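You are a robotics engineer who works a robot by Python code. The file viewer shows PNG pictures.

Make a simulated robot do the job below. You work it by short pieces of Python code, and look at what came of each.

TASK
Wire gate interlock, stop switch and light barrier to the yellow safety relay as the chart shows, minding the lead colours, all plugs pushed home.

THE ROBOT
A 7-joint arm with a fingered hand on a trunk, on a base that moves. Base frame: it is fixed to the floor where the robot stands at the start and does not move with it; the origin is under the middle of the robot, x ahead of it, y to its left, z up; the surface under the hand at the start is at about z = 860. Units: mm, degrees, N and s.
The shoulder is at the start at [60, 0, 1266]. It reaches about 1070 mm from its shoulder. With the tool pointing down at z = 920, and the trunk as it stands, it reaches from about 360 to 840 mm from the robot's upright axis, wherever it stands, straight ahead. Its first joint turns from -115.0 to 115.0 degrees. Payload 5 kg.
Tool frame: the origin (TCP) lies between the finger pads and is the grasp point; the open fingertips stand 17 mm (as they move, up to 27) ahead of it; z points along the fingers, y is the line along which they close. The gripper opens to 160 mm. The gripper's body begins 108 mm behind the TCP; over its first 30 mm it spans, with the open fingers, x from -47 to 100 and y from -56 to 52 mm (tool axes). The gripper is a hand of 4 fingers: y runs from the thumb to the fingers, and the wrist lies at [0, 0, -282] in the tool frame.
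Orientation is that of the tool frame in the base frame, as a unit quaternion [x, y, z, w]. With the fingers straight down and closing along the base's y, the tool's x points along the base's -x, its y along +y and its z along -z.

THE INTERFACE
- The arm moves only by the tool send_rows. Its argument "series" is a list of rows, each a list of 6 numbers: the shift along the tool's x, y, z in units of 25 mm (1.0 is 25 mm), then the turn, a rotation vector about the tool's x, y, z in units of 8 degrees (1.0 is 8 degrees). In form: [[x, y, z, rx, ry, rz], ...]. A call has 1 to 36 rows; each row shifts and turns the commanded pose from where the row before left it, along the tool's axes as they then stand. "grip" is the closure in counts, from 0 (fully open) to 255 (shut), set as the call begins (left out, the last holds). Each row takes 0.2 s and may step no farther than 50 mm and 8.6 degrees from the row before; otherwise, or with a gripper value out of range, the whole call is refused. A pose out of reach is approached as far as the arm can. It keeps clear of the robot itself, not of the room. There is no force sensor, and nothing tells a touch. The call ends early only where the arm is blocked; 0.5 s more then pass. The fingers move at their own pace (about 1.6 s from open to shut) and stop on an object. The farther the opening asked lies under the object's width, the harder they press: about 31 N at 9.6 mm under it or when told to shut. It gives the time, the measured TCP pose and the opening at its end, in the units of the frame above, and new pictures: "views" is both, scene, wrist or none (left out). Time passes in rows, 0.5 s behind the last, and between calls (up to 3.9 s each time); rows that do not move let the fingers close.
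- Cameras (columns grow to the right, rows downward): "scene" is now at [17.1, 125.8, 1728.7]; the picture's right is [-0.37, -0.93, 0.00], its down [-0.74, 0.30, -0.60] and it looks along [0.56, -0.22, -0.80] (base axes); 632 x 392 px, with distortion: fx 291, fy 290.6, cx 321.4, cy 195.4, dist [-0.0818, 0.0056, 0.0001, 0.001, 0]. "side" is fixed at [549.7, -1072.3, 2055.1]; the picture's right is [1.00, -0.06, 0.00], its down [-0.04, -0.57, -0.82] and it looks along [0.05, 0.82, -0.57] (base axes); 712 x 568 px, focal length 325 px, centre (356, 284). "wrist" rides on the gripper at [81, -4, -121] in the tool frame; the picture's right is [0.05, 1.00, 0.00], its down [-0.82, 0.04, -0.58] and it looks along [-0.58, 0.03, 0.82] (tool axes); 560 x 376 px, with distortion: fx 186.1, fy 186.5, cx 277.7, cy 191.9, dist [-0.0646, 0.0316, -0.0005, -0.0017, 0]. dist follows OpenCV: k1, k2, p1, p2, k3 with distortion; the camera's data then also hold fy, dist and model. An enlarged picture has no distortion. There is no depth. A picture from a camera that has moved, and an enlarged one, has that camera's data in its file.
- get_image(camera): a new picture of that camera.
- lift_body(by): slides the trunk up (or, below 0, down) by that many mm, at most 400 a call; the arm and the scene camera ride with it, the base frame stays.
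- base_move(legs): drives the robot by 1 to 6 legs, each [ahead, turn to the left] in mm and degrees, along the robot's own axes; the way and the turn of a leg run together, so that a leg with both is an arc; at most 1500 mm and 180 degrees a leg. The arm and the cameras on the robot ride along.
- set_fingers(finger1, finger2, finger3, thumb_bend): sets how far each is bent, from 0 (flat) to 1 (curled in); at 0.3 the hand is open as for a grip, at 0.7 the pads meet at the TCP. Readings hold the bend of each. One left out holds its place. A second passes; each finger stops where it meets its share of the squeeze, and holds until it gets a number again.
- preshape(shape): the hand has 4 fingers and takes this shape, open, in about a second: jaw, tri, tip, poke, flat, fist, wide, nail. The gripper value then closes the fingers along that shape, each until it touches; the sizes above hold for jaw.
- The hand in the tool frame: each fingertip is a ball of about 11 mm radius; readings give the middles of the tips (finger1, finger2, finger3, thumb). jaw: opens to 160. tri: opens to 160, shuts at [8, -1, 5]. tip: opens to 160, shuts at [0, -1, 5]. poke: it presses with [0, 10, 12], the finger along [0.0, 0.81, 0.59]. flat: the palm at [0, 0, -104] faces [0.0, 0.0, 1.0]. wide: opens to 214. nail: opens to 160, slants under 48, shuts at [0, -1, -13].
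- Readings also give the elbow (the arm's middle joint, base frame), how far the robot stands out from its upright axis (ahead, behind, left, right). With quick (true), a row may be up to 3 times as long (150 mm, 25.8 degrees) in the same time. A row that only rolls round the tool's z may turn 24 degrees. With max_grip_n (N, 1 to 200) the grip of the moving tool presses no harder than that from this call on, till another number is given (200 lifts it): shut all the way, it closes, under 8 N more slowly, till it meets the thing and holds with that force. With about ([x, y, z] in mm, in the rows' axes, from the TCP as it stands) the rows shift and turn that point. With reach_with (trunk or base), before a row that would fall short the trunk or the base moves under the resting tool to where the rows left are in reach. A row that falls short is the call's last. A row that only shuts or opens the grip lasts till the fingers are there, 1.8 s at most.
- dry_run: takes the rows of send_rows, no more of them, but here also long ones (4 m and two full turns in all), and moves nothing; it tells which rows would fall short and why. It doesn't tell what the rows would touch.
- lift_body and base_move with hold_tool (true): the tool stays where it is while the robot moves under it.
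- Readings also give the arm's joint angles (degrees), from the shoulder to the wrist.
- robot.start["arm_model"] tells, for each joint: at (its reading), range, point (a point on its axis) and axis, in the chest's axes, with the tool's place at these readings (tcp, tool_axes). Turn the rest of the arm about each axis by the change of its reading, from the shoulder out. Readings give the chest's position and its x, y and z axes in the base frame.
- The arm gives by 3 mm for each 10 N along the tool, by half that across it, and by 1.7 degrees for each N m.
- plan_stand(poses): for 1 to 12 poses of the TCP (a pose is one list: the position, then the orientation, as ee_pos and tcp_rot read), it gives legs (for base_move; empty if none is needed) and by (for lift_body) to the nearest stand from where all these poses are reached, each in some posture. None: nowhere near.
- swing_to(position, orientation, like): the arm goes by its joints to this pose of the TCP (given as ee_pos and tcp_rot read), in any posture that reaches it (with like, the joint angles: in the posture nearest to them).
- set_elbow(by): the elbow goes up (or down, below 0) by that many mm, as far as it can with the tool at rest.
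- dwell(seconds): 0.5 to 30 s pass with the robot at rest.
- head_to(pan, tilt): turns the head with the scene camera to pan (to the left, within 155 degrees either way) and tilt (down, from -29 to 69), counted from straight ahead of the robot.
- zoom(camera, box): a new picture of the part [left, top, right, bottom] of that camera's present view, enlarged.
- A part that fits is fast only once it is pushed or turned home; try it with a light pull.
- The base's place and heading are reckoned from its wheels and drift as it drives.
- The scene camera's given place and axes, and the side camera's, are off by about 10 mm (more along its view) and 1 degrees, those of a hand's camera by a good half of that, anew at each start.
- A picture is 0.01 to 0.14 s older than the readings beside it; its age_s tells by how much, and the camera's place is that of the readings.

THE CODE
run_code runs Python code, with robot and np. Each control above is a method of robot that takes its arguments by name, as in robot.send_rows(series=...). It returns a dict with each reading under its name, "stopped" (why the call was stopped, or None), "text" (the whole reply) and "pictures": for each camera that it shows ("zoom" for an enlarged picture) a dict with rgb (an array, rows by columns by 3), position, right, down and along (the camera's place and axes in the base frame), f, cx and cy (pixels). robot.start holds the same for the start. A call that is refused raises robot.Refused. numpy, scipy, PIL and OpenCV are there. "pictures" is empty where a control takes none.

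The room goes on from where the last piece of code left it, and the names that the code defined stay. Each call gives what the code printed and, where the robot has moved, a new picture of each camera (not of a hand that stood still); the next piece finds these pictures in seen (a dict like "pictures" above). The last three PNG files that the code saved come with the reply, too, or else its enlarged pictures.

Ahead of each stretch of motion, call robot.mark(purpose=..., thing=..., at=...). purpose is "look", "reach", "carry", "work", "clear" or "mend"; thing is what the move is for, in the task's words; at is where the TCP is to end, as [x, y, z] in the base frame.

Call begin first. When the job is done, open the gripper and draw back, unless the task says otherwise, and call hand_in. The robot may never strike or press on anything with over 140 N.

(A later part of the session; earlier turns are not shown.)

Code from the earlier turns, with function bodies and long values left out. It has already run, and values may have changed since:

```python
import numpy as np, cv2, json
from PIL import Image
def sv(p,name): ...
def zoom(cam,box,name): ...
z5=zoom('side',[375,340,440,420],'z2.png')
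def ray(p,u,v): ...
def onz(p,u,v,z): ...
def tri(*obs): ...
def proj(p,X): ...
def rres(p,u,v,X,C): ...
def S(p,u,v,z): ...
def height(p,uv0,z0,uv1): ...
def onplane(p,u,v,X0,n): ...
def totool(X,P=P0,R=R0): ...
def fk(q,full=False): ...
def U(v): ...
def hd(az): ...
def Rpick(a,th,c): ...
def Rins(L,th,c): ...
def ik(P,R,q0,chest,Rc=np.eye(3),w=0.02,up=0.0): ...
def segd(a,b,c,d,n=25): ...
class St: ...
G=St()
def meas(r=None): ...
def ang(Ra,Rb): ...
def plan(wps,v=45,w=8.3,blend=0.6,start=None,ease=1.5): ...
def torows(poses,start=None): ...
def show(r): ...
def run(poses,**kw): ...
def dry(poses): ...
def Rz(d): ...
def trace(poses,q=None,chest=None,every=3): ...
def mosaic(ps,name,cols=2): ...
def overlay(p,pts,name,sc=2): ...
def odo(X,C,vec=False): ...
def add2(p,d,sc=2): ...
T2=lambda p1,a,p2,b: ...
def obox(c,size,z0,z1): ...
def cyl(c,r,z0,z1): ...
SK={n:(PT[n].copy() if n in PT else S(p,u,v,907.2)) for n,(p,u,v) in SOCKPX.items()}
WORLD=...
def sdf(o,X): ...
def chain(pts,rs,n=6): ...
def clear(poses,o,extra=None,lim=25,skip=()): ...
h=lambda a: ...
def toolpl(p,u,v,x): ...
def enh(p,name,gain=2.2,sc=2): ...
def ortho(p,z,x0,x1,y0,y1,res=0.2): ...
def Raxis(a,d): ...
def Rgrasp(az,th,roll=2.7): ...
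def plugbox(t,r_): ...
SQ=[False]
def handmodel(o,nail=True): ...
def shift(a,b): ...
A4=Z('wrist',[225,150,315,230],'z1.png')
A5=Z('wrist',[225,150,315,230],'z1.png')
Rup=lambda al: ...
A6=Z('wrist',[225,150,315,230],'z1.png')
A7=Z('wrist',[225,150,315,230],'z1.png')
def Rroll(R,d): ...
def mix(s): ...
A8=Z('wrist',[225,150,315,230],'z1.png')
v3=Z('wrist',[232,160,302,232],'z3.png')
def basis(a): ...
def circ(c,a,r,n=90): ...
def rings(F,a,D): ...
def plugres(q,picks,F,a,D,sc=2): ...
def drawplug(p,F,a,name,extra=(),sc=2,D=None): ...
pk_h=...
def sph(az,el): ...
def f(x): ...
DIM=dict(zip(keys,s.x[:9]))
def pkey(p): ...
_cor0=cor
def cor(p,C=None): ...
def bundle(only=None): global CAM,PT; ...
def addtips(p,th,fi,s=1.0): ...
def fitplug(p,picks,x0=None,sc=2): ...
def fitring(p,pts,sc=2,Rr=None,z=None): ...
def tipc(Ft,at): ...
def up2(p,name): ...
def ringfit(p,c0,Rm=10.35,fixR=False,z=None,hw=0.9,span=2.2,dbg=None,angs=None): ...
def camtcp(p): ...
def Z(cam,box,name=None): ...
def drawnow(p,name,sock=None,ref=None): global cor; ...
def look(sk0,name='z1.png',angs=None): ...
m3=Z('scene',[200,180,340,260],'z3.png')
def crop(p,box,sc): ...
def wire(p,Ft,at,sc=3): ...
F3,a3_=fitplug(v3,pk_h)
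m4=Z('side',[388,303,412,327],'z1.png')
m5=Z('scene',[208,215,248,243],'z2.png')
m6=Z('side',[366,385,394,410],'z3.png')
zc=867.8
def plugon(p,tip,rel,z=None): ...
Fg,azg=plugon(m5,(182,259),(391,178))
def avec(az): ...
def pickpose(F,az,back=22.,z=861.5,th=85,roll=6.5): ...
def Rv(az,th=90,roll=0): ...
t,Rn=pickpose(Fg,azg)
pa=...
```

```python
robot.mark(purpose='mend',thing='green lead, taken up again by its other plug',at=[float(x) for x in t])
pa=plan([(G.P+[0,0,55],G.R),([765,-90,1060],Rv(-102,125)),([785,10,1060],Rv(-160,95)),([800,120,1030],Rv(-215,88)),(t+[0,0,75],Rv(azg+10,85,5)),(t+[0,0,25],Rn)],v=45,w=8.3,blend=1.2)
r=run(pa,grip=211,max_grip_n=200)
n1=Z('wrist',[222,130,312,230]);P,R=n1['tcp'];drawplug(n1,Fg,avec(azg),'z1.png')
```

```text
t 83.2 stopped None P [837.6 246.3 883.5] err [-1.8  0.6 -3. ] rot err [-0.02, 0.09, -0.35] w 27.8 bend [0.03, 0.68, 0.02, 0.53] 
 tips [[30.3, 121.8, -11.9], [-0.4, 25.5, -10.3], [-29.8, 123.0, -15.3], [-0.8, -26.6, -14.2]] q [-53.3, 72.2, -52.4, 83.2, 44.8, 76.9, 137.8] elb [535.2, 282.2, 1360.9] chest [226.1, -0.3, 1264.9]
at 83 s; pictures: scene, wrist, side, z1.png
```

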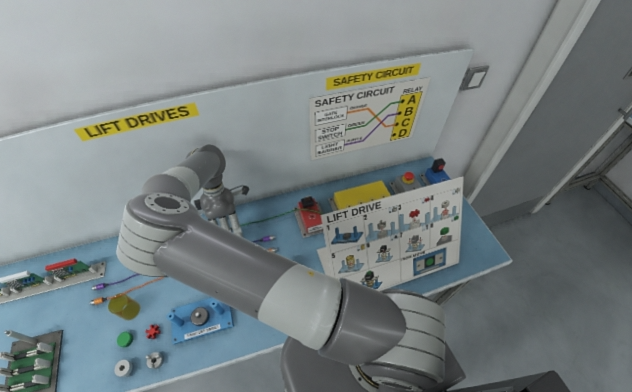

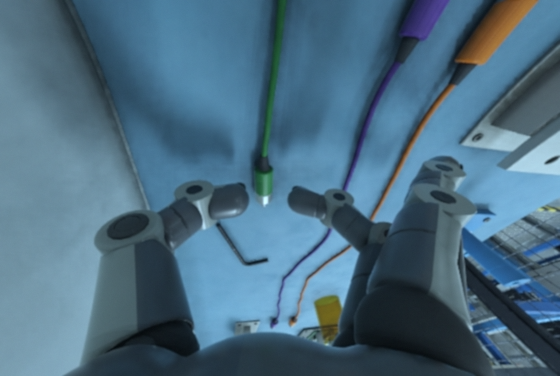

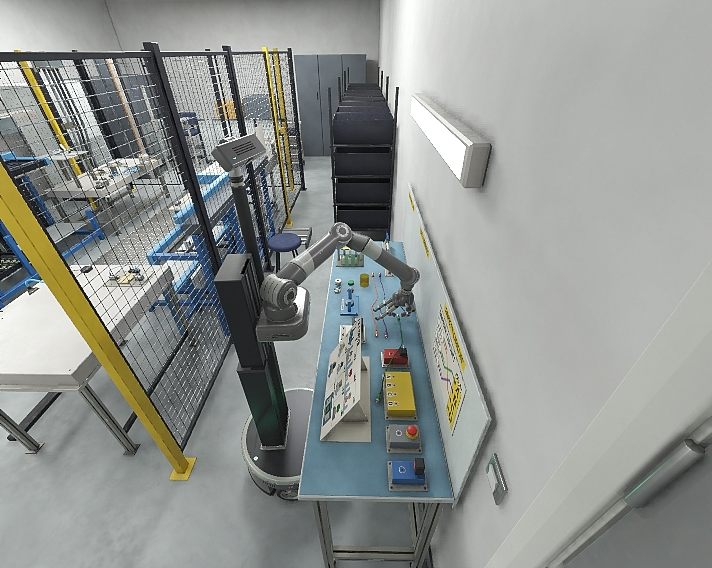

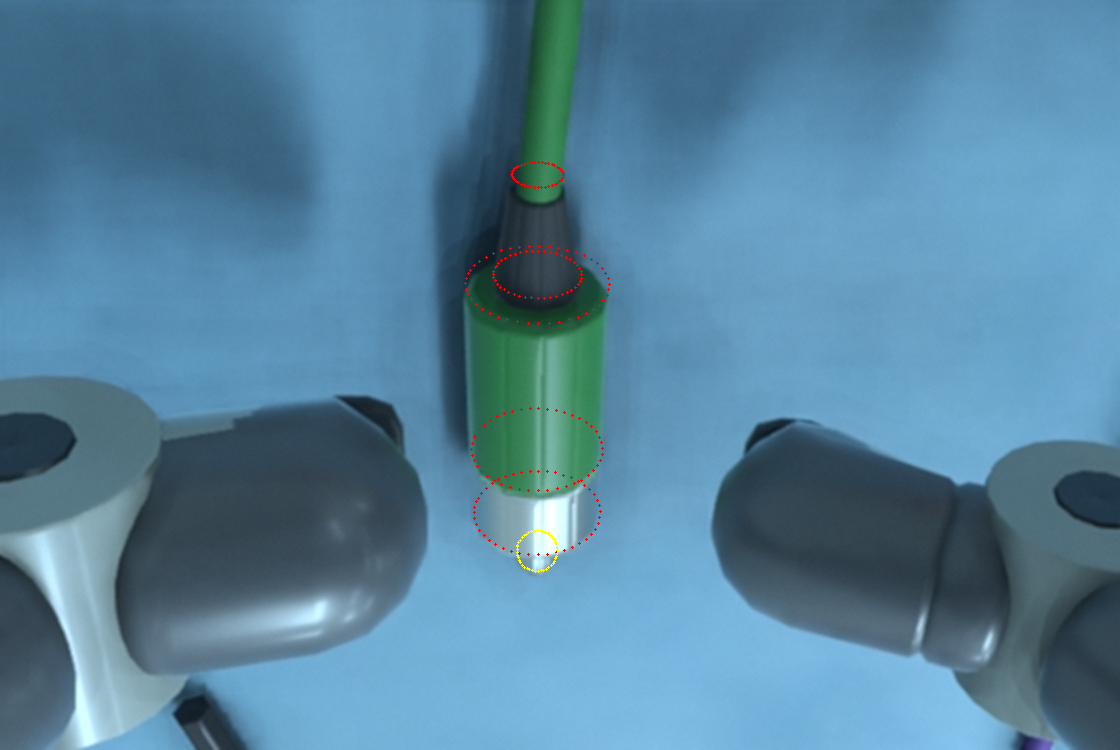

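```python
pk=dict(sil=[(466,330),(607,330)],junc=[(500,488),(540,497),(580,487)],front=[(500,542),(520,552),(565,551)],back=[(472,308),(495,328),(540,334),(580,328),(603,308)],rel=[(522,198),(540,203),(558,198)],rel0=[(500,290),(520,304),(545,308),(575,292)])
Fx,ax_=fitplug(n1,pk,[-20,0,15,.1,0]);print(P,P+R@Fx,(R@ax_).round(3).tolist())
```

```text
F tool [-20.2  -3.7  17.5] axis [-0.992, 0.013, 0.128] theta 82.6 at x=0 [ 0.  -4.  14.8] rms 0.23
[838.8 246.5 882.3] [839.3 268.3 866.3] [-0.079, 0.996, -0.042]
at 83 s; pictures: none, as the robot has not moved
```

```python
t2=G.P+[0,0,-25.7]-1.2*avec(azg)
r=run(plan([(t2,Rn)],v=12))
n2=Z('wrist',[225,150,315,230],'z1.png');print(n2['tcp'][0])
r=run([(t2,Rn)]*7,grip=255,max_grip_n=5)
n3=Z('wrist',[225,150,315,230]);print(n3['tcp'][0]);up2(n3,'z2.png')
```

```text
t 84.4 stopped None P [838.8 244.4 862.1] err [-0.7 -0.1  1.3] rot err [-0.09, 0.0, -0.19] w 28.0 bend [0.03, 0.68, 0.02, 0.53] 
 tips [[30.3, 121.8, -11.9], [-0.4, 25.5, -10.3], [-29.8, 123.0, -15.3], [-0.8, -26.6, -14.2]] q [-52.5, 74.3, -51.4, 82.2, 46.5, 75.3, 137.8] elb [541.6, 280.9, 1346.3] chest [225.9, -0.3, 1264.9]
[838.3 242.  860. ]
t 86.9 stopped None P [838.4 243.3 860.7] err [-1.1 -1.2 -0.1] rot err [-0.09, 0.0, -0.19] w 9.6 bend [0.18, 0.73, 0.23, 0.57] 
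 tips [[29.7, 104.7, -0.8], [0.2, 13.3, -11.7], [-29.4, 100.2, 1.5], [0.2, -20.0, -14.1]] q [-52.5, 74.3, -51.3, 82.2, 46.5, 75.4, 137.8] elb [541.6, 280.9, 1346.3] chest [226.1, -0.2, 1264.9]
[838.1 242.9 859.3]
at 87 s; pictures: scene, wrist, side, z1.png, z2.png
```

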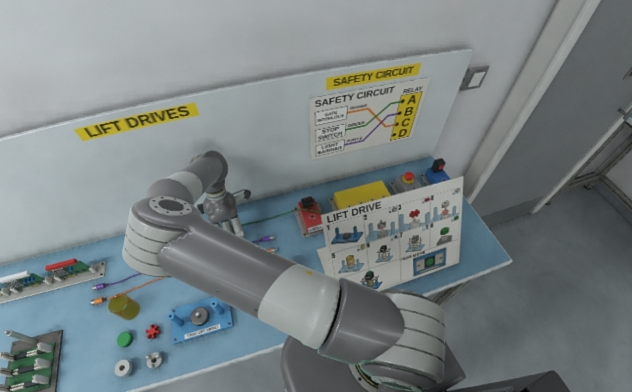

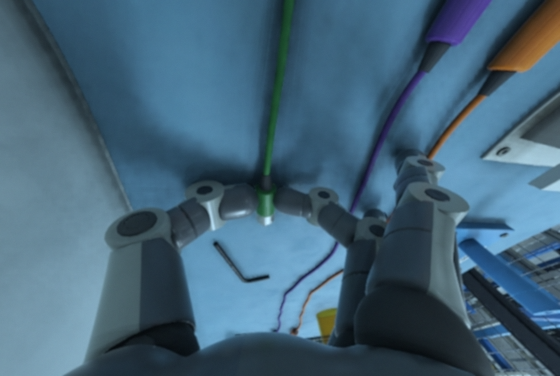

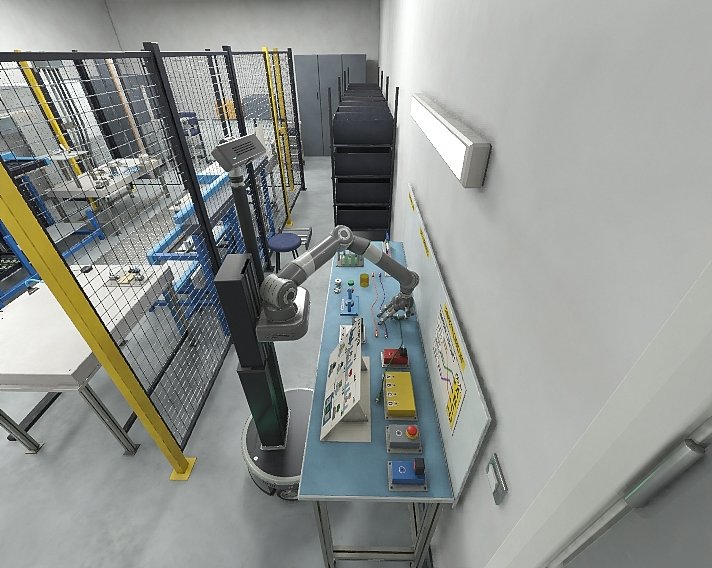

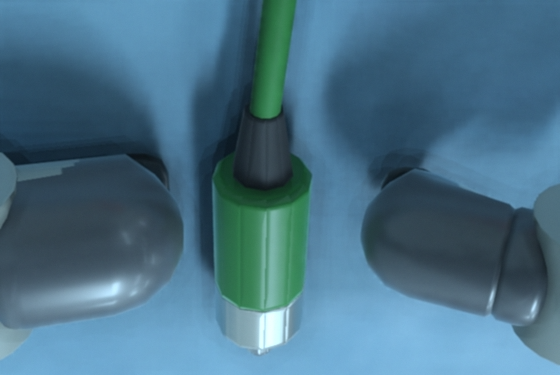

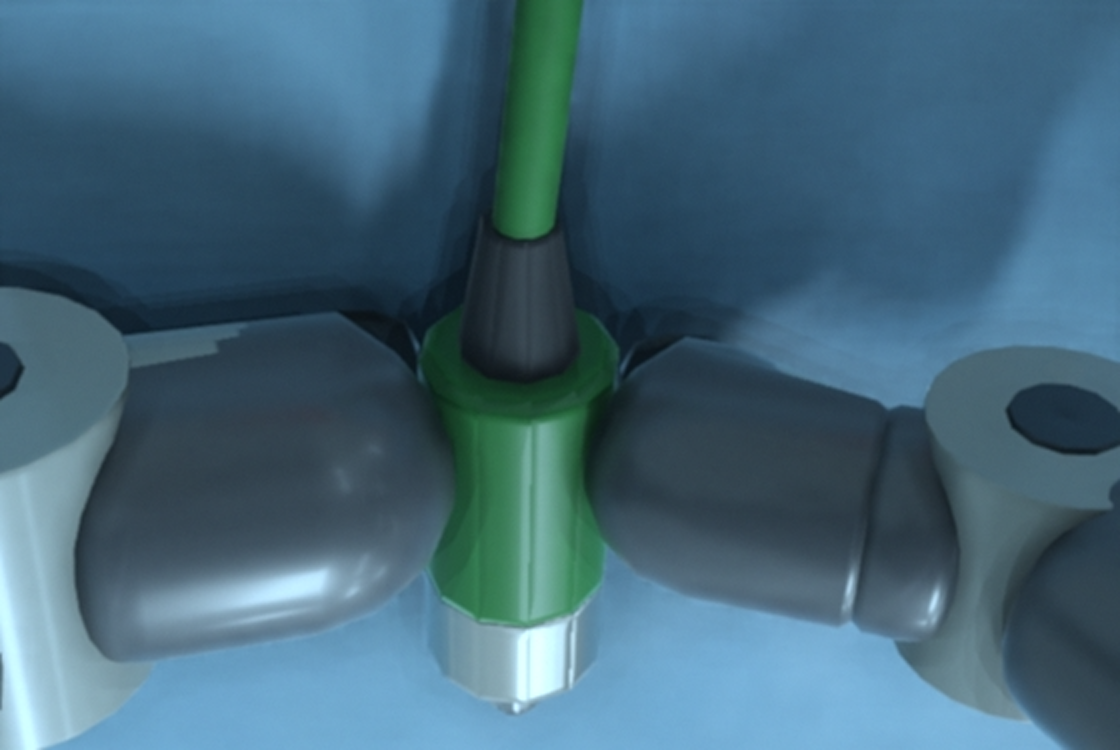

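```python
pk=dict(sil=[(419,360),(620,355),(427,630),(602,620)],junc=[(445,603),(480,622),(525,628),(575,613)],front=[(437,668),(470,694),(515,703),(565,691),(592,663)],back=[(445,408),(480,418),(530,421),(580,410),(612,385)],rel=[(500,235),(525,241),(550,236)],rel0=[(465,352),(490,376),(525,382),(560,374),(577,355)],pin=[(500,708),(514,716),(528,708)])
Ft,at=fitplug(n3,pk,[-25,0,-6,.1,0])
pk=dict(sil=[(442,360),(642,345),(438,620),(612,620)],junc=[(470,590),(505,606),(550,606),(590,590)],front=[(448,650),(480,676),(525,686),(570,675),(600,650)],back=[(470,372),(505,388),(560,391),(605,378),(635,350)],rel=[(535,196),(555,202),(580,197)],rel0=[(490,325),(510,345),(545,353),(580,346),(600,325)],pin=[(512,692),(525,699),(540,692)])
fitplug(A4,pk,[-25,0,-6,.1,0]);up2(A4,'z1.png')
```

```text
F tool [-24.5  -2.   -5.5] axis [-0.994, -0.004, 0.107] theta 83.9 at x=0 [ 0.  -1.9 -8.1] rms 0.16
F tool [-21.2  -1.   -6.7] axis [-0.995, -0.024, 0.092] theta 84.7 at x=0 [ 0.  -0.5 -8.7] rms 0.17
at 87 s; pictures: z1.png
```

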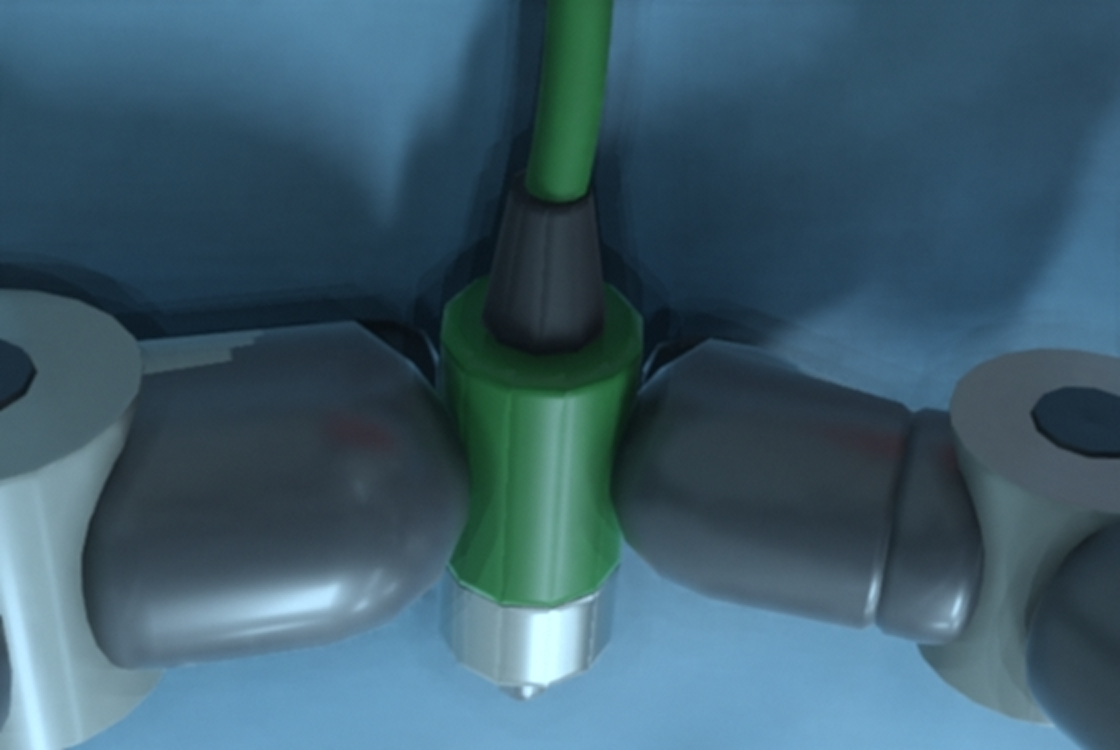

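```python
r=run([(G.P+[0,0,-2],Rn),(G.P+[0,0,-4.5],Rn)])
n4=Z('wrist',[225,150,315,230]);print(n4['tcp'][0])
Image.fromarray(np.hstack([wire(p,Ft,at)[200:1100,380:1220] for p in(n3,n4)])).save('z1.png')
```

```text
t 87.7 stopped None P [838.9 244.3 858.9] err [-0.6 -0.2  2.6] rot err [-0.09, 0.16, -0.18] w 10.0 bend [0.21, 0.73, 0.23, 0.57] 
 tips [[29.7, 103.5, 0.0], [-0.2, 14.0, -11.3], [-29.4, 100.2, 1.5], [-0.7, -19.7, -15.0]] q [-52.4, 74.5, -51.3, 81.8, 46.5, 75.5, 138.0] elb [543.6, 283.7, 1342.0] chest [225.2, 0.6, 1264.6]
[840.  243.2 859.1]
at 88 s; pictures: scene, wrist, side, z1.png
```

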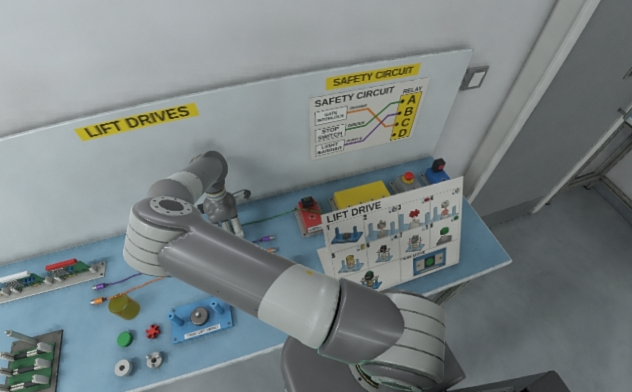

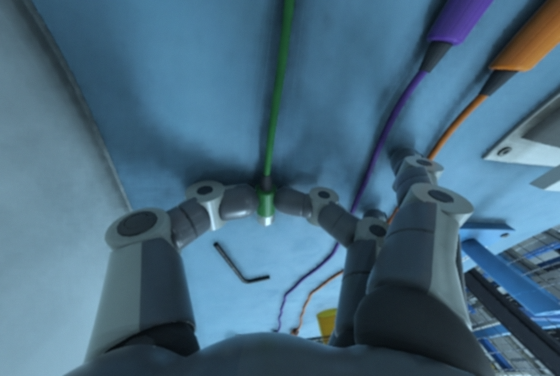

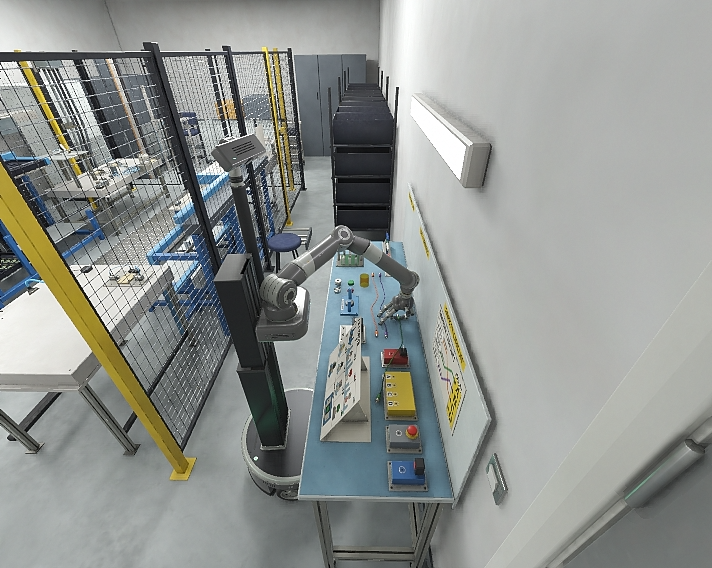

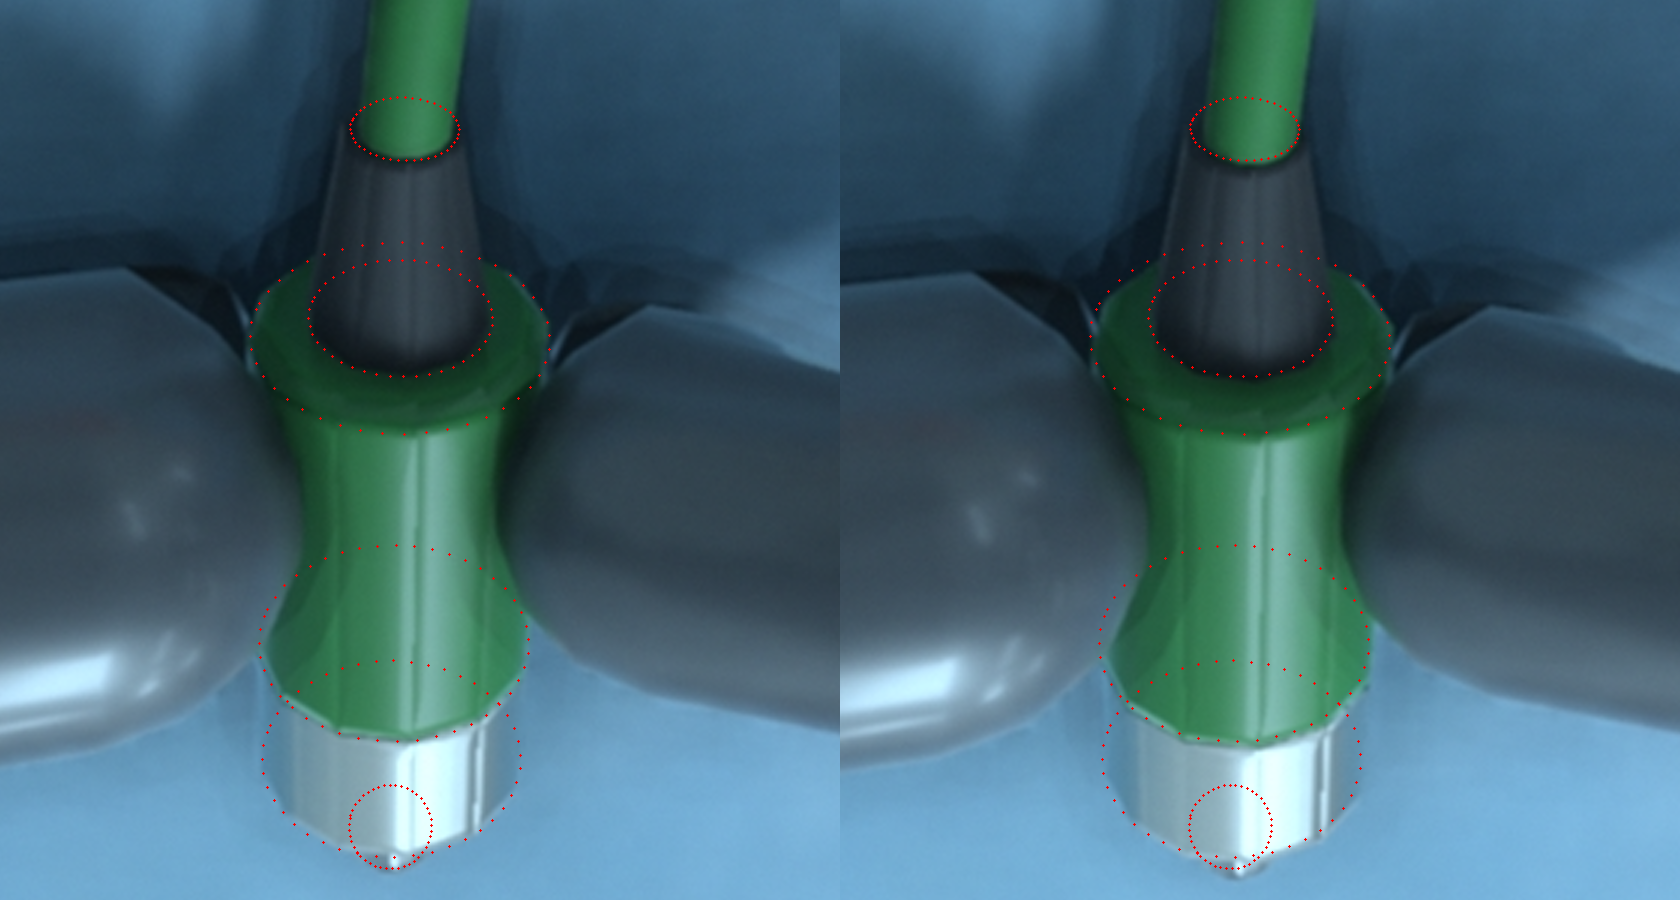

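```python
SQ[0]=True
K1=tri((cor(z5),189,134),(cor(m3),487,208));print('corner?',K1)
print('red top',[S(z5,u,v,SK['red'][2]) for u,v in[(187,65),(352,65),(359,134),(189,134)]])
def Rw(az,al,ro): return Rgrasp(az,90-al,ro)
CORN=S(z5,189,134,SK['red'][2])
def atpinch(X,R,z=-13.): return np.array(X,float)-R@np.array([0,-1,z])
for az in(-115,-125,-135):
    for al in(5,20,38):
        Rr=Rw(az,al,9);print(az,al,end=' ');clear([(atpinch(CORN+[0,0,8],Rr),Rr)],14,lim=12)
az0=azg
W=[(G.P+[0,0,45],Rn),([825,200,1090],Rw(az0,22,0)),([785,60,1305],Rw(az0,35,-12)),([735,-120,1462],Rw(az0,35,-25)),([742,-90,1510],Rw(az0,40,-25)),([800,150,1505],Rw(az0,55,-10)),([836,290,1470],Rw(az0,60,0)),([838,298,1400],Rw(az0,58,0)),([826,240,1335],Rw(az0+8,45,0)),([795,150,1240],Rw(az0+50,22,0)),([760,50,1130],Rw(az0+100,8,3)),([728,-50,985],Rw(235,5,8))]
pa=plan(W,v=30,w=6.5,ease=3,blend=1.3);print(len(pa));clear(pa[3:],14,lim=25);q=trace(pa,every=6)
sub=[pa[i] for i in range(2,len(pa),3)];print(robot.dry_run(series=torows(sub))['text'])
```

```text
corner? (array([743. , -26.1, 869.1]), [17.7, 17.7])
red top [array([728. , -10.3, 904.6]), array([837.8, -17.6, 904.6]), array([831.5, -77.1, 904.6]), array([721.9, -69.9, 904.6])]
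-115 5 [(('f1', 'key'), (1.0, 0)), (('f2', 'redbox'), (2.9, 0)), (('f3', 'relay'), (3.0, 0)), (('thumb', 'redbox'), (5.5, 0)), (('f1', 'redbox'), (5.6, 0)), (('f1', 'keyblock'), (7.0, 0))]
-115 20 [(('f1', 'key'), (-8.5, 0)), (('f1', 'keyblock'), (0.9, 0)), (('f2', 'redbox'), (3.2, 0)), (('f1', 'redbox'), (5.5, 0)), (('thumb', 'redbox'), (6.6, 0)), (('f3', 'relay'), (10.6, 0))]
-115 38 [(('f1', 'key'), (-15.3, 0)), (('f1', 'keyblock'), (-8.3, 0)), (('f1', 'redbox'), (1.9, 0)), (('f2', 'redbox'), (3.3, 0)), (('thumb', 'redbox'), (6.9, 0))]
-125 5 [(('f3', 'relay'), (1.8, 0)), (('thumb', 'redbox'), (4.5, 0)), (('f2', 'redbox'), (5.1, 0))]
-125 20 [(('f1', 'key'), (0.9, 0)), (('f2', 'redbox'), (5.3, 0)), (('thumb', 'redbox'), (5.7, 0)), (('f3', 'relay'), (10.1, 0))]
-125 38 [(('f1', 'key'), (-11.7, 0)), (('f1', 'keyblock'), (0.4, 0)), (('f2', 'redbox'), (5.4, 0)), (('thumb', 'redbox'), (5.5, 0))]
-135 5 [(('f3', 'relay'), (1.8, 0)), (('thumb', 'redbox'), (3.3, 0)), (('f2', 'redbox'), (7.1, 0))]
-135 20 [(('thumb', 'redbox'), (3.9, 0)), (('f2', 'redbox'), (7.3, 0)), (('f1', 'relay'), (8.2, 0)), (('f3', 'relay'), (10.1, 0)), (('f1', 'key'), (10.4, 0))]
-135 38 [(('f1', 'key'), (-9.1, 0)), (('f1', 'relay'), (1.4, 0)), (('thumb', 'redbox'), (3.6, 0)), (('f2', 'redbox'), (7.4, 0)), (('f1', 'keyblock'), (9.1, 0)), (('palm', 'key'), (9.8, 0))]
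68
[(('cam', 'wall'), (14.4, 50))]
0 [839. 244. 861.] [-52.  74. -51.  82.  47.  75. 138.] e0.0 elb [ 541.  282. 1346.] card 313
6 [ 831.  217. 1017.] [-54.  57. -59.  96.  44.  84. 123.] e0.0 elb [ 508.  253. 1458.] card 291
12 [ 809.  144. 1177.] [-54.  39. -70. 105.  36.  96. 108.] e0.0 elb [ 465.  182. 1558.] card 246
18 [ 780.   41. 1319.] [-50.  23. -81. 103.  22. 110.  95.] e0.0 elb [ 417.   98. 1617.] card 256
24 [ 744.  -87. 1438.] [-36.  16. -84.  92.   8. 129.  77.] e0.0 elb [ 398.   35. 1635.] card 337
30 [ 769.   22. 1508.] [-38.  18. -78.  83.   7. 146.  82.] e0.0 elb [ 410.   48. 1630.] card 410
36 [ 811.  194. 1493.] [-46.  28. -74.  80.  24. 145. 102.] e0.0 elb [ 446.  111. 1601.] card 461
42 [ 833.  274. 1379.] [-48.  39. -70.  81.  32. 137. 106.] e0.0 elb [ 482.  166. 1556.] card 432
48 [ 807.  186. 1278.] [-44.  43. -65.  78.   6. 137.  73.] e0.0 elb [ 507.  168. 1537.] card 310
54 [ 782.  112. 1198.] [-51.  42. -66.  89.   3. 111.  52.] e0.0 elb [ 483.  190. 1541.] card 215
60 [ 755.   34. 1106.] [-58.  39. -66. 109.  12.  74.  27.] e0.0 elb [ 453.  198. 1554.] card 144
66 [729. -47. 989.] [-50.  45. -60. 126.  42.  43. -20.] e0.0 elb [ 494.  198. 1527.] card 102
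67 [728. -50. 985.] [-50.  45. -60. 126.  43.  42. -22.] e0.0 elb [ 497.  197. 1525.] card 101
every row is in reach
fingertips at the last pose, as now bent (base frame): [[828.0, -82.0, 1010.0], [740.0, -47.0, 1014.0], [788.0, -126.0, 1013.0], [715.0, -26.0, 1012.0]]
at 88 s; pictures: scene, wrist, side
```

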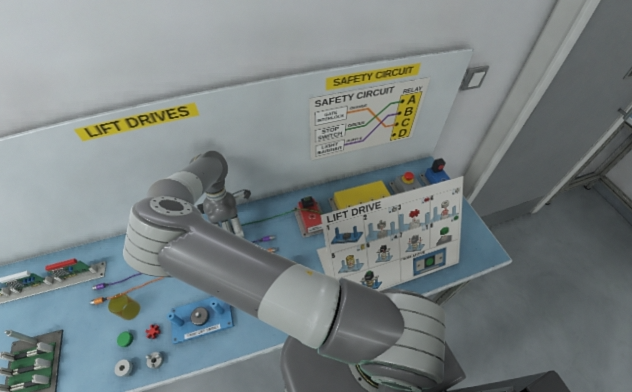

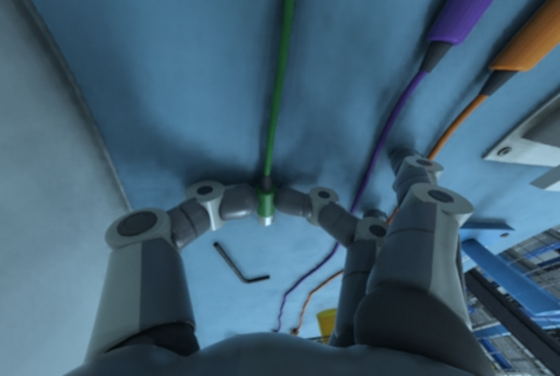

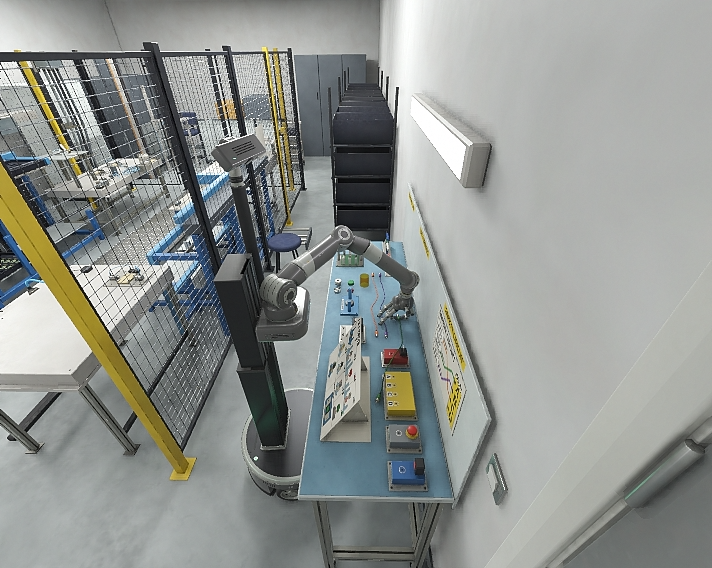

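```python
import inspect
ps=Z('scene',[150,60,520,300],'s1.png')
pd=Z('side',[330,150,520,300],'s2.png')
pw=Z('wrist',[180,110,380,260],'s3.png')
print(WORLD.keys())
```

```text
dict_keys(['table', 'wall', 'redbox', 'keyblock', 'key', 'relay', 'greybox', 'estop', 'bluebox', 'sensor', 'card', 'motor', 'flange', 'mplate', 'bplate', 'post', 'cup', 'allen', 'rib-75_0', 'rib-75_1', 'rib-75_2', 'rib-75_3', 'rib-75_4', 'rib-75_5', 'rib-368_0', 'rib-368_1', 'rib-368_2', 'rib-368_3', 'rib-368_4', 'rib-368_5', 'chart', 'lamp', 'roomwall'])
at 88 s; pictures: s1.png, s2.png, s3.png
```

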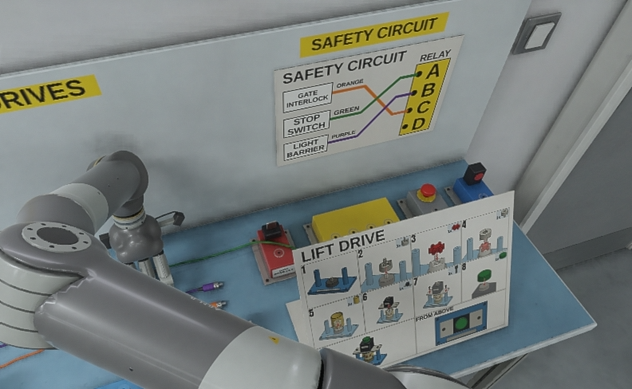

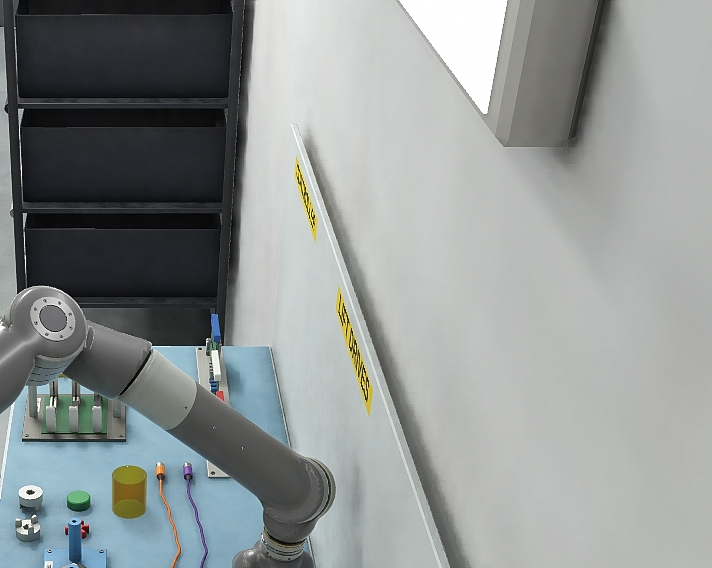

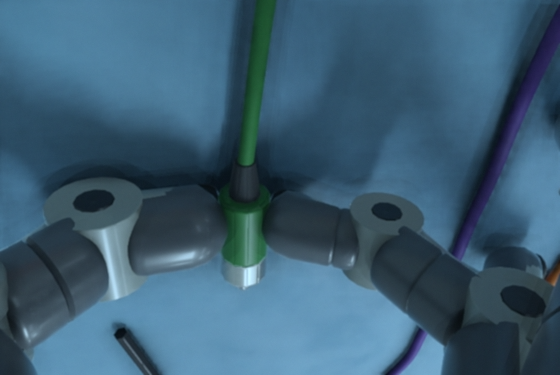

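```python
pd=Z('side',[290,270,470,414],'s2.png')
pw=Z('wrist',[0,0,560,376],'s3.png')
pd2=Z('side',[360,330,450,402],'s1.png')
print(G.last['text'])
```

```text
time_s: 87.7
ee_pos: [838.9, 244.3, 858.9]
tcp_rot: [0.725, -0.685, -0.071, 0.013]
gripper_width: 10.0
shape: nail
bend: [0.21, 0.73, 0.23, 0.57]
fingertips: [[29.7, 103.5, 0.0], [-0.2, 14.0, -11.3], [-29.4, 100.2, 1.5], [-0.7, -19.7, -15.0]]
joint angles: [-52.4, 74.5, -51.3, 81.8, 46.5, 75.5, 138.0]
elbow: [543.6, 283.7, 1342.0]
joints allow a turn about the tool's z of: [50.0, -360.0]
trunk travel left (down, up): [-875.0, 115.0]
robot x, y, heading: [226.1, 0.5, 0.1]
stands out: [716.0, 302.0, 366.0, 345.0]
chest position: [225.2, 0.6, 1264.6]
chest axes: [[1.0, -0.0001, 0.0004], [0.0001, 1.0, 0.0], [-0.0004, 0.0, 1.0]]
head pan, tilt: [-21.8, 53.2]
at 88 s; pictures: s2.png, s3.png, s1.png
```

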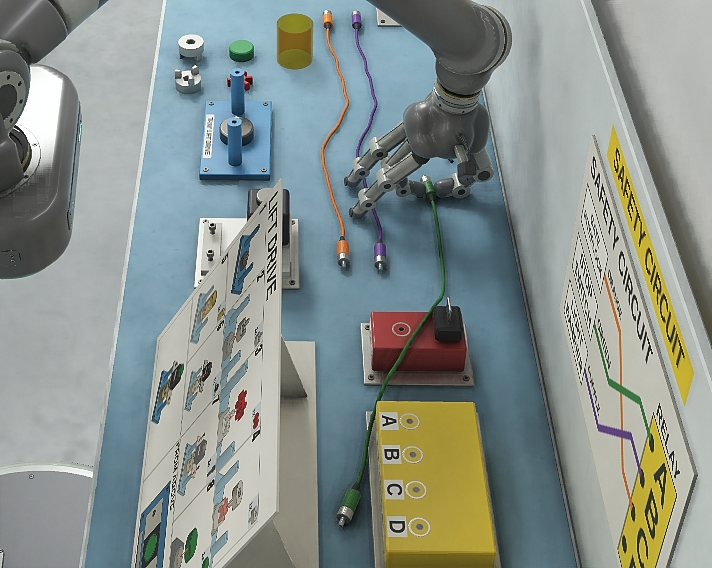

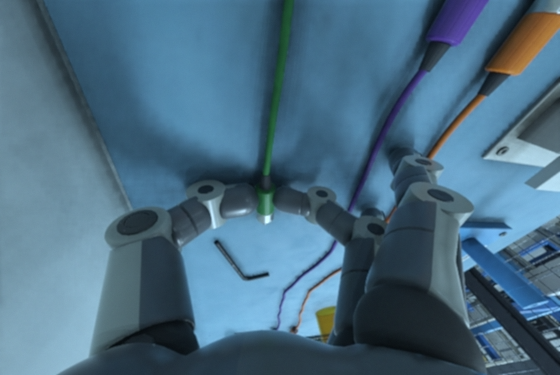

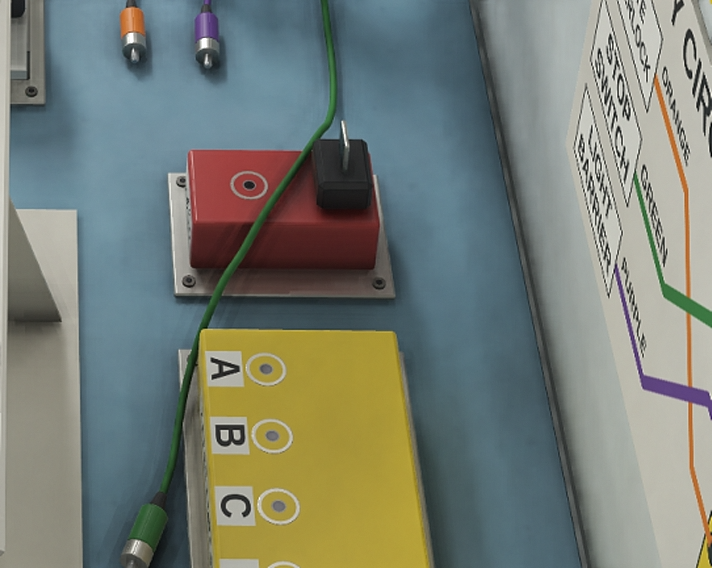

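```python
def corner(n,sx,sy):
    o=WORLD[n];return o[1]+o[3]@(o[2]*np.array([sx,sy,1]))
SQ[0]=True
for nm,C,azs in [('relayFL',corner('relay',-1,1),[120,131,145]),('redFL',corner('redbox',-1,1),[120,131,145]),('redFR',CORN,[-145,-138,-130])]:
    for az in azs:
        for al in (25,32):
            R=Rw(az,al,9);X=C-avec(az)*2+np.array([0,0,8.]);print(nm,az,al,end=' ');clear([(atpinch(X,R),R)],16,lim=14)
```

```text
relayFL 120 25 [(('thumb', 'relay'), (-1.6, 0)), (('f2', 'relay'), (7.5, 0))]
relayFL 120 32 [(('thumb', 'relay'), (-1.7, 0)), (('f2', 'relay'), (7.5, 0))]
relayFL 131 25 [(('thumb', 'relay'), (1.2, 0)), (('f2', 'relay'), (5.4, 0))]
relayFL 131 32 [(('thumb', 'relay'), (1.1, 0)), (('f2', 'relay'), (5.5, 0))]
relayFL 145 25 [(('f2', 'relay'), (2.7, 0)), (('thumb', 'relay'), (4.3, 0))]
relayFL 145 32 [(('f2', 'relay'), (2.7, 0)), (('thumb', 'relay'), (4.3, 0)), (('wrist', 'chart'), (12.0, 0)), (('f1', 'relay'), (12.1, 0)), (('wrist', 'wall'), (12.8, 0))]
redFL 120 25 [(('f1', 'rib-75_'), (-6.4, 0)), (('thumb', 'redbox'), (-1.6, 0)), (('f2', 'redbox'), (7.5, 0))]
redFL 120 32 [(('f1', 'rib-75_'), (-8.5, 0)), (('thumb', 'redbox'), (-1.7, 0)), (('f2', 'redbox'), (7.5, 0)), (('thumb', 'key'), (9.7, 0))]
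redFL 131 25 [(('thumb', 'redbox'), (1.2, 0)), (('f2', 'redbox'), (5.4, 0)), (('f1', 'rib-75_'), (7.0, 0)), (('f3', 'rib-75_'), (8.9, 0))]
redFL 131 32 [(('thumb', 'redbox'), (1.1, 0)), (('f1', 'rib-75_'), (3.2, 0)), (('f2', 'redbox'), (5.5, 0)), (('f3', 'rib-75_'), (9.2, 0))]
redFL 145 25 [(('f3', 'rib-75_'), (-10.1, 0)), (('f2', 'redbox'), (2.7, 0)), (('thumb', 'redbox'), (4.3, 0))]
redFL 145 32 [(('f3', 'rib-75_'), (-9.3, 0)), (('f2', 'redbox'), (2.7, 0)), (('thumb', 'redbox'), (4.3, 0)), (('wrist', 'wall'), (10.3, 0)), (('palm', 'key'), (12.7, 0))]
redFR -145 25 [(('f1', 'relay'), (-8.0, 0)), (('thumb', 'redbox'), (0.7, 0)), (('f2', 'redbox'), (8.8, 0)), (('f1', 'key'), (11.2, 0)), (('f3', 'relay'), (12.9, 0))]
redFR -145 32 [(('f1', 'relay'), (-10.3, 0)), (('thumb', 'redbox'), (0.6, 0)), (('f1', 'key'), (1.5, 0)), (('f2', 'redbox'), (8.9, 0))]
redFR -138 25 [(('thumb', 'redbox'), (2.5, 0)), (('f1', 'relay'), (2.9, 0)), (('f1', 'key'), (5.2, 0)), (('f2', 'redbox'), (7.4, 0)), (('f3', 'relay'), (12.9, 0))]
redFR -138 32 [(('f1', 'key'), (-3.0, 0)), (('f1', 'relay'), (0.4, 0)), (('thumb', 'redbox'), (2.4, 0)), (('f2', 'redbox'), (7.4, 0))]
redFR -130 25 [(('f1', 'key'), (-1.7, 0)), (('thumb', 'redbox'), (4.3, 0)), (('f2', 'redbox'), (5.6, 0)), (('f3', 'relay'), (12.9, 0))]
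redFR -130 32 [(('f1', 'key'), (-7.3, 0)), (('thumb', 'redbox'), (4.3, 0)), (('f2', 'redbox'), (5.7, 0)), (('f1', 'keyblock'), (9.1, 0)), (('f1', 'relay'), (13.7, 0))]
at 88 s; pictures: none, as the robot has not moved
```

```python
CR_=corner('relay',-1,1);print(CR_)
Rc=Rw(135,30,7)
Pc=atpinch(CR_-avec(135)*2+np.array([0,0,8.]),Rc);print(Pc)
W2=W[:9]+[([800,130,1235],Rw(105,-10,6)),([778,0,1105],Rw(120,12,7)),([740,-105,1000],Rw(132,26,7)),(Pc+np.array([0,0,32.]),Rc)]
pa=plan(W2,v=45,w=8.3,blend=0.8)
print(len(pa));clear(pa,16,lim=25);q=trace(pa,every=5)
```

```text
[ 716.2 -143.2  905.1]
[ 711.3 -141.7  902. ]
46
[(('f1', 'table'), (8.7, 0)), (('thumb', 'table'), (10.0, 0)), (('f2', 'table'), (12.5, 0)), (('f3', 'table'), (14.0, 0)), (('wrist', 'wall'), (20.9, 0)), (('thumb', 'wall'), (22.9, 0))]
0 [839. 244. 871.] [-53.  73. -52.  83.  46.  76. 137.] e0.0 elb [ 539.  282. 1352.] card 315
5 [ 824.  197. 1085.] [-54.  50. -63. 100.  42.  89. 117.] e0.0 elb [ 493.  228. 1502.] card 273
10 [ 791.   81. 1272.] [-52.  28. -78. 105.  28. 105.  99.] e0.0 elb [ 434.  127. 1601.] card 242
15 [ 747.  -76. 1424.] [-39.  16. -85.  94.   9. 126.  80.] e0.0 elb [ 396.   40. 1635.] card 326
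20 [ 775.   45. 1507.] [-39.  19. -78.  83.   8. 146.  85.] e0.0 elb [ 413.   55. 1628.] card 414
25 [ 828.  258. 1474.] [-47.  33. -72.  78.  32. 142. 110.] e0.0 elb [ 463.  139. 1582.] card 484
30 [ 821.  218. 1315.] [-50.  40. -70.  81.  19. 130. 103.] e0.0 elb [ 479.  173. 1554.] card 358
35 [ 800.  127. 1231.] [-65.  41. -73.  89.   1.  99. 123.] e0.0 elb [ 431.  219. 1551.] card 249
40 [ 767.  -30. 1075.] [-38.  53. -67. 100.  19.  99.  72.] e0.0 elb [ 559.  167. 1485.] card 157
45 [ 711. -142.  934.] [-17.  72. -58.  93.  22. 104.  44.] e0.0 elb [ 653.   76. 1366.] card 179
at 88 s; pictures: none, as the robot has not moved
```

```python
robot.mark(purpose='carry',thing='green lead',at=[838,298,1400])
P0=G.P.copy();R0=G.R.copy()
r=run([(P0+np.array([0,0,z]),R0) for z in (5,12,20,30)],grip=255,max_grip_n=5)
pw=Z('wrist',[225,150,315,230],'s3.png')
if r['gripper_width']>7:
    p1=plan(W[1:8],v=37,w=8.3,blend=0.8,ease=2.5);print(len(p1))
    r=run(p1)
    pd=Z('side',[270,190,510,410],'s2.png')
    pw2=Z('wrist',[225,150,315,230],'s1.png')
```

```text
t 88.9 stopped None P [838.7 245.9 888.7] err [-0.8  1.4  2.4] rot err [-0.08, -0.01, -0.03] w 9.4 bend [0.22, 0.73, 0.23, 0.57] 
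 tips [[30.1, 100.4, 2.3], [0.7, 13.0, -11.5], [-29.4, 100.2, 1.5], [0.3, -19.5, -14.4]] q [-53.3, 71.7, -52.3, 83.3, 44.3, 76.9, 137.9] elb [534.1, 283.1, 1364.4] chest [224.5, -0.2, 1263.8]
35
t 96.3 stopped None P [ 837.5  298.7 1399.6] err [-0.5  0.7 -0.4] rot err [-0.05, 0.02, 0.08] w 7.0 bend [0.23, 0.73, 0.23, 0.58] 
 tips [[30.1, 100.4, 2.3], [-0.3, 13.1, -11.2], [-29.4, 100.2, 1.5], [0.3, -18.7, -14.1]] q [-48.3, 35.0, -64.4, 82.8, 40.2, 128.2, 116.0] elb [472.0, 150.8, 1571.6] chest [225.5, -0.2, 1265.3]
at 97 s; pictures: scene, wrist, side, s3.png, s2.png, s1.png
```

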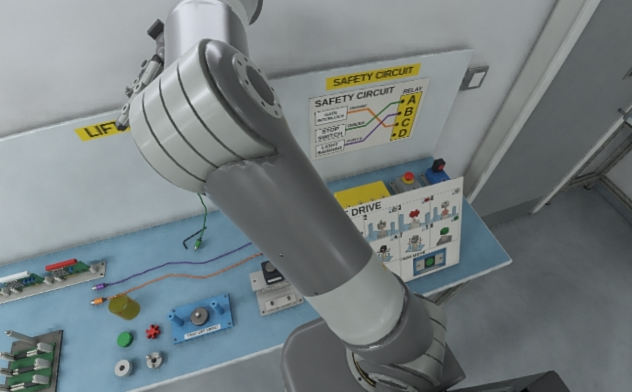

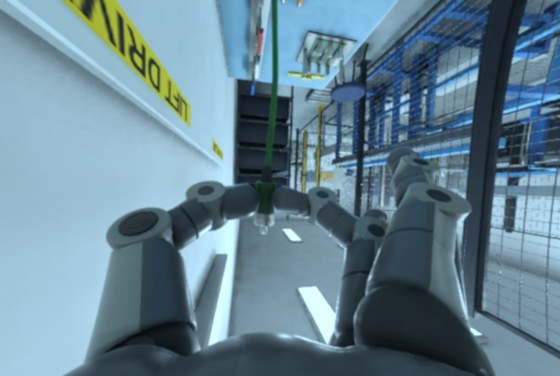

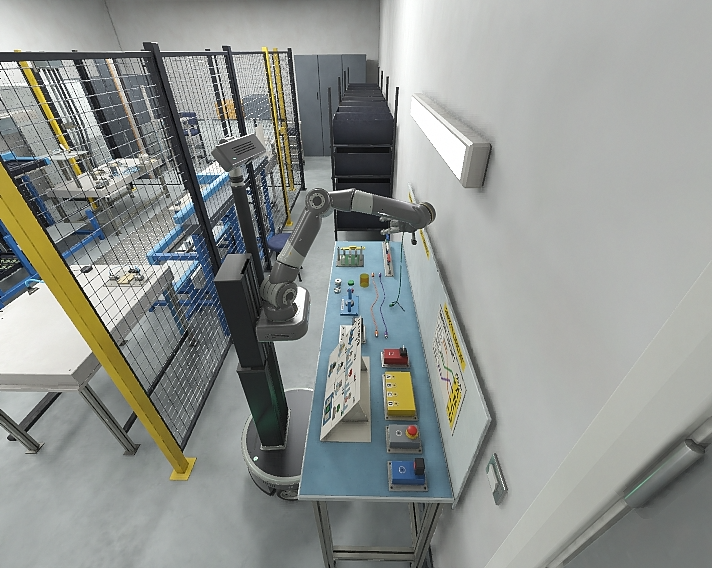

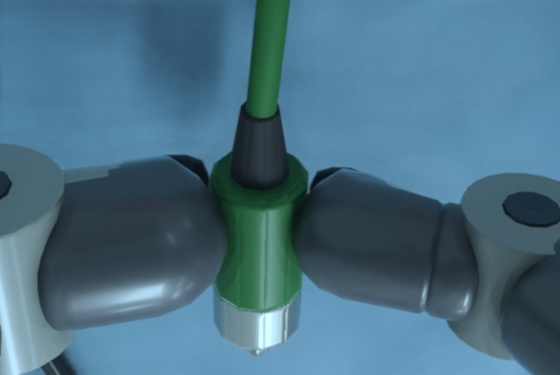

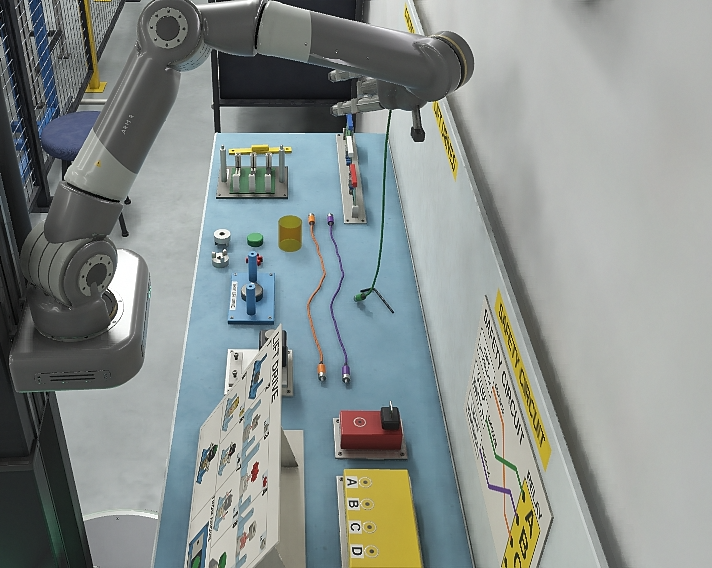

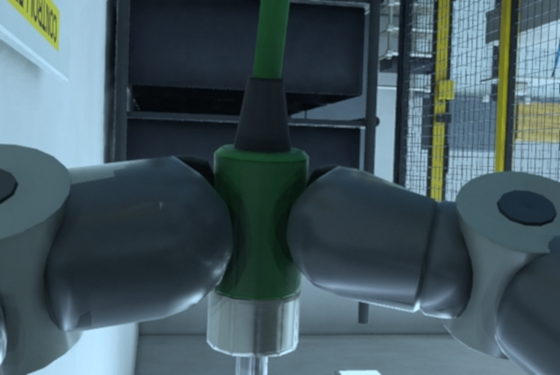

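```python
pd=Z('side',[370,280,424,323],'s2.png')
ps=Z('scene',[160,205,240,265],'s3.png')
pw2=Z('wrist',[215,150,335,240]);up2(pw2,'s1.png')
```

```text
at 97 s; pictures: s2.png, s3.png, s1.png
```

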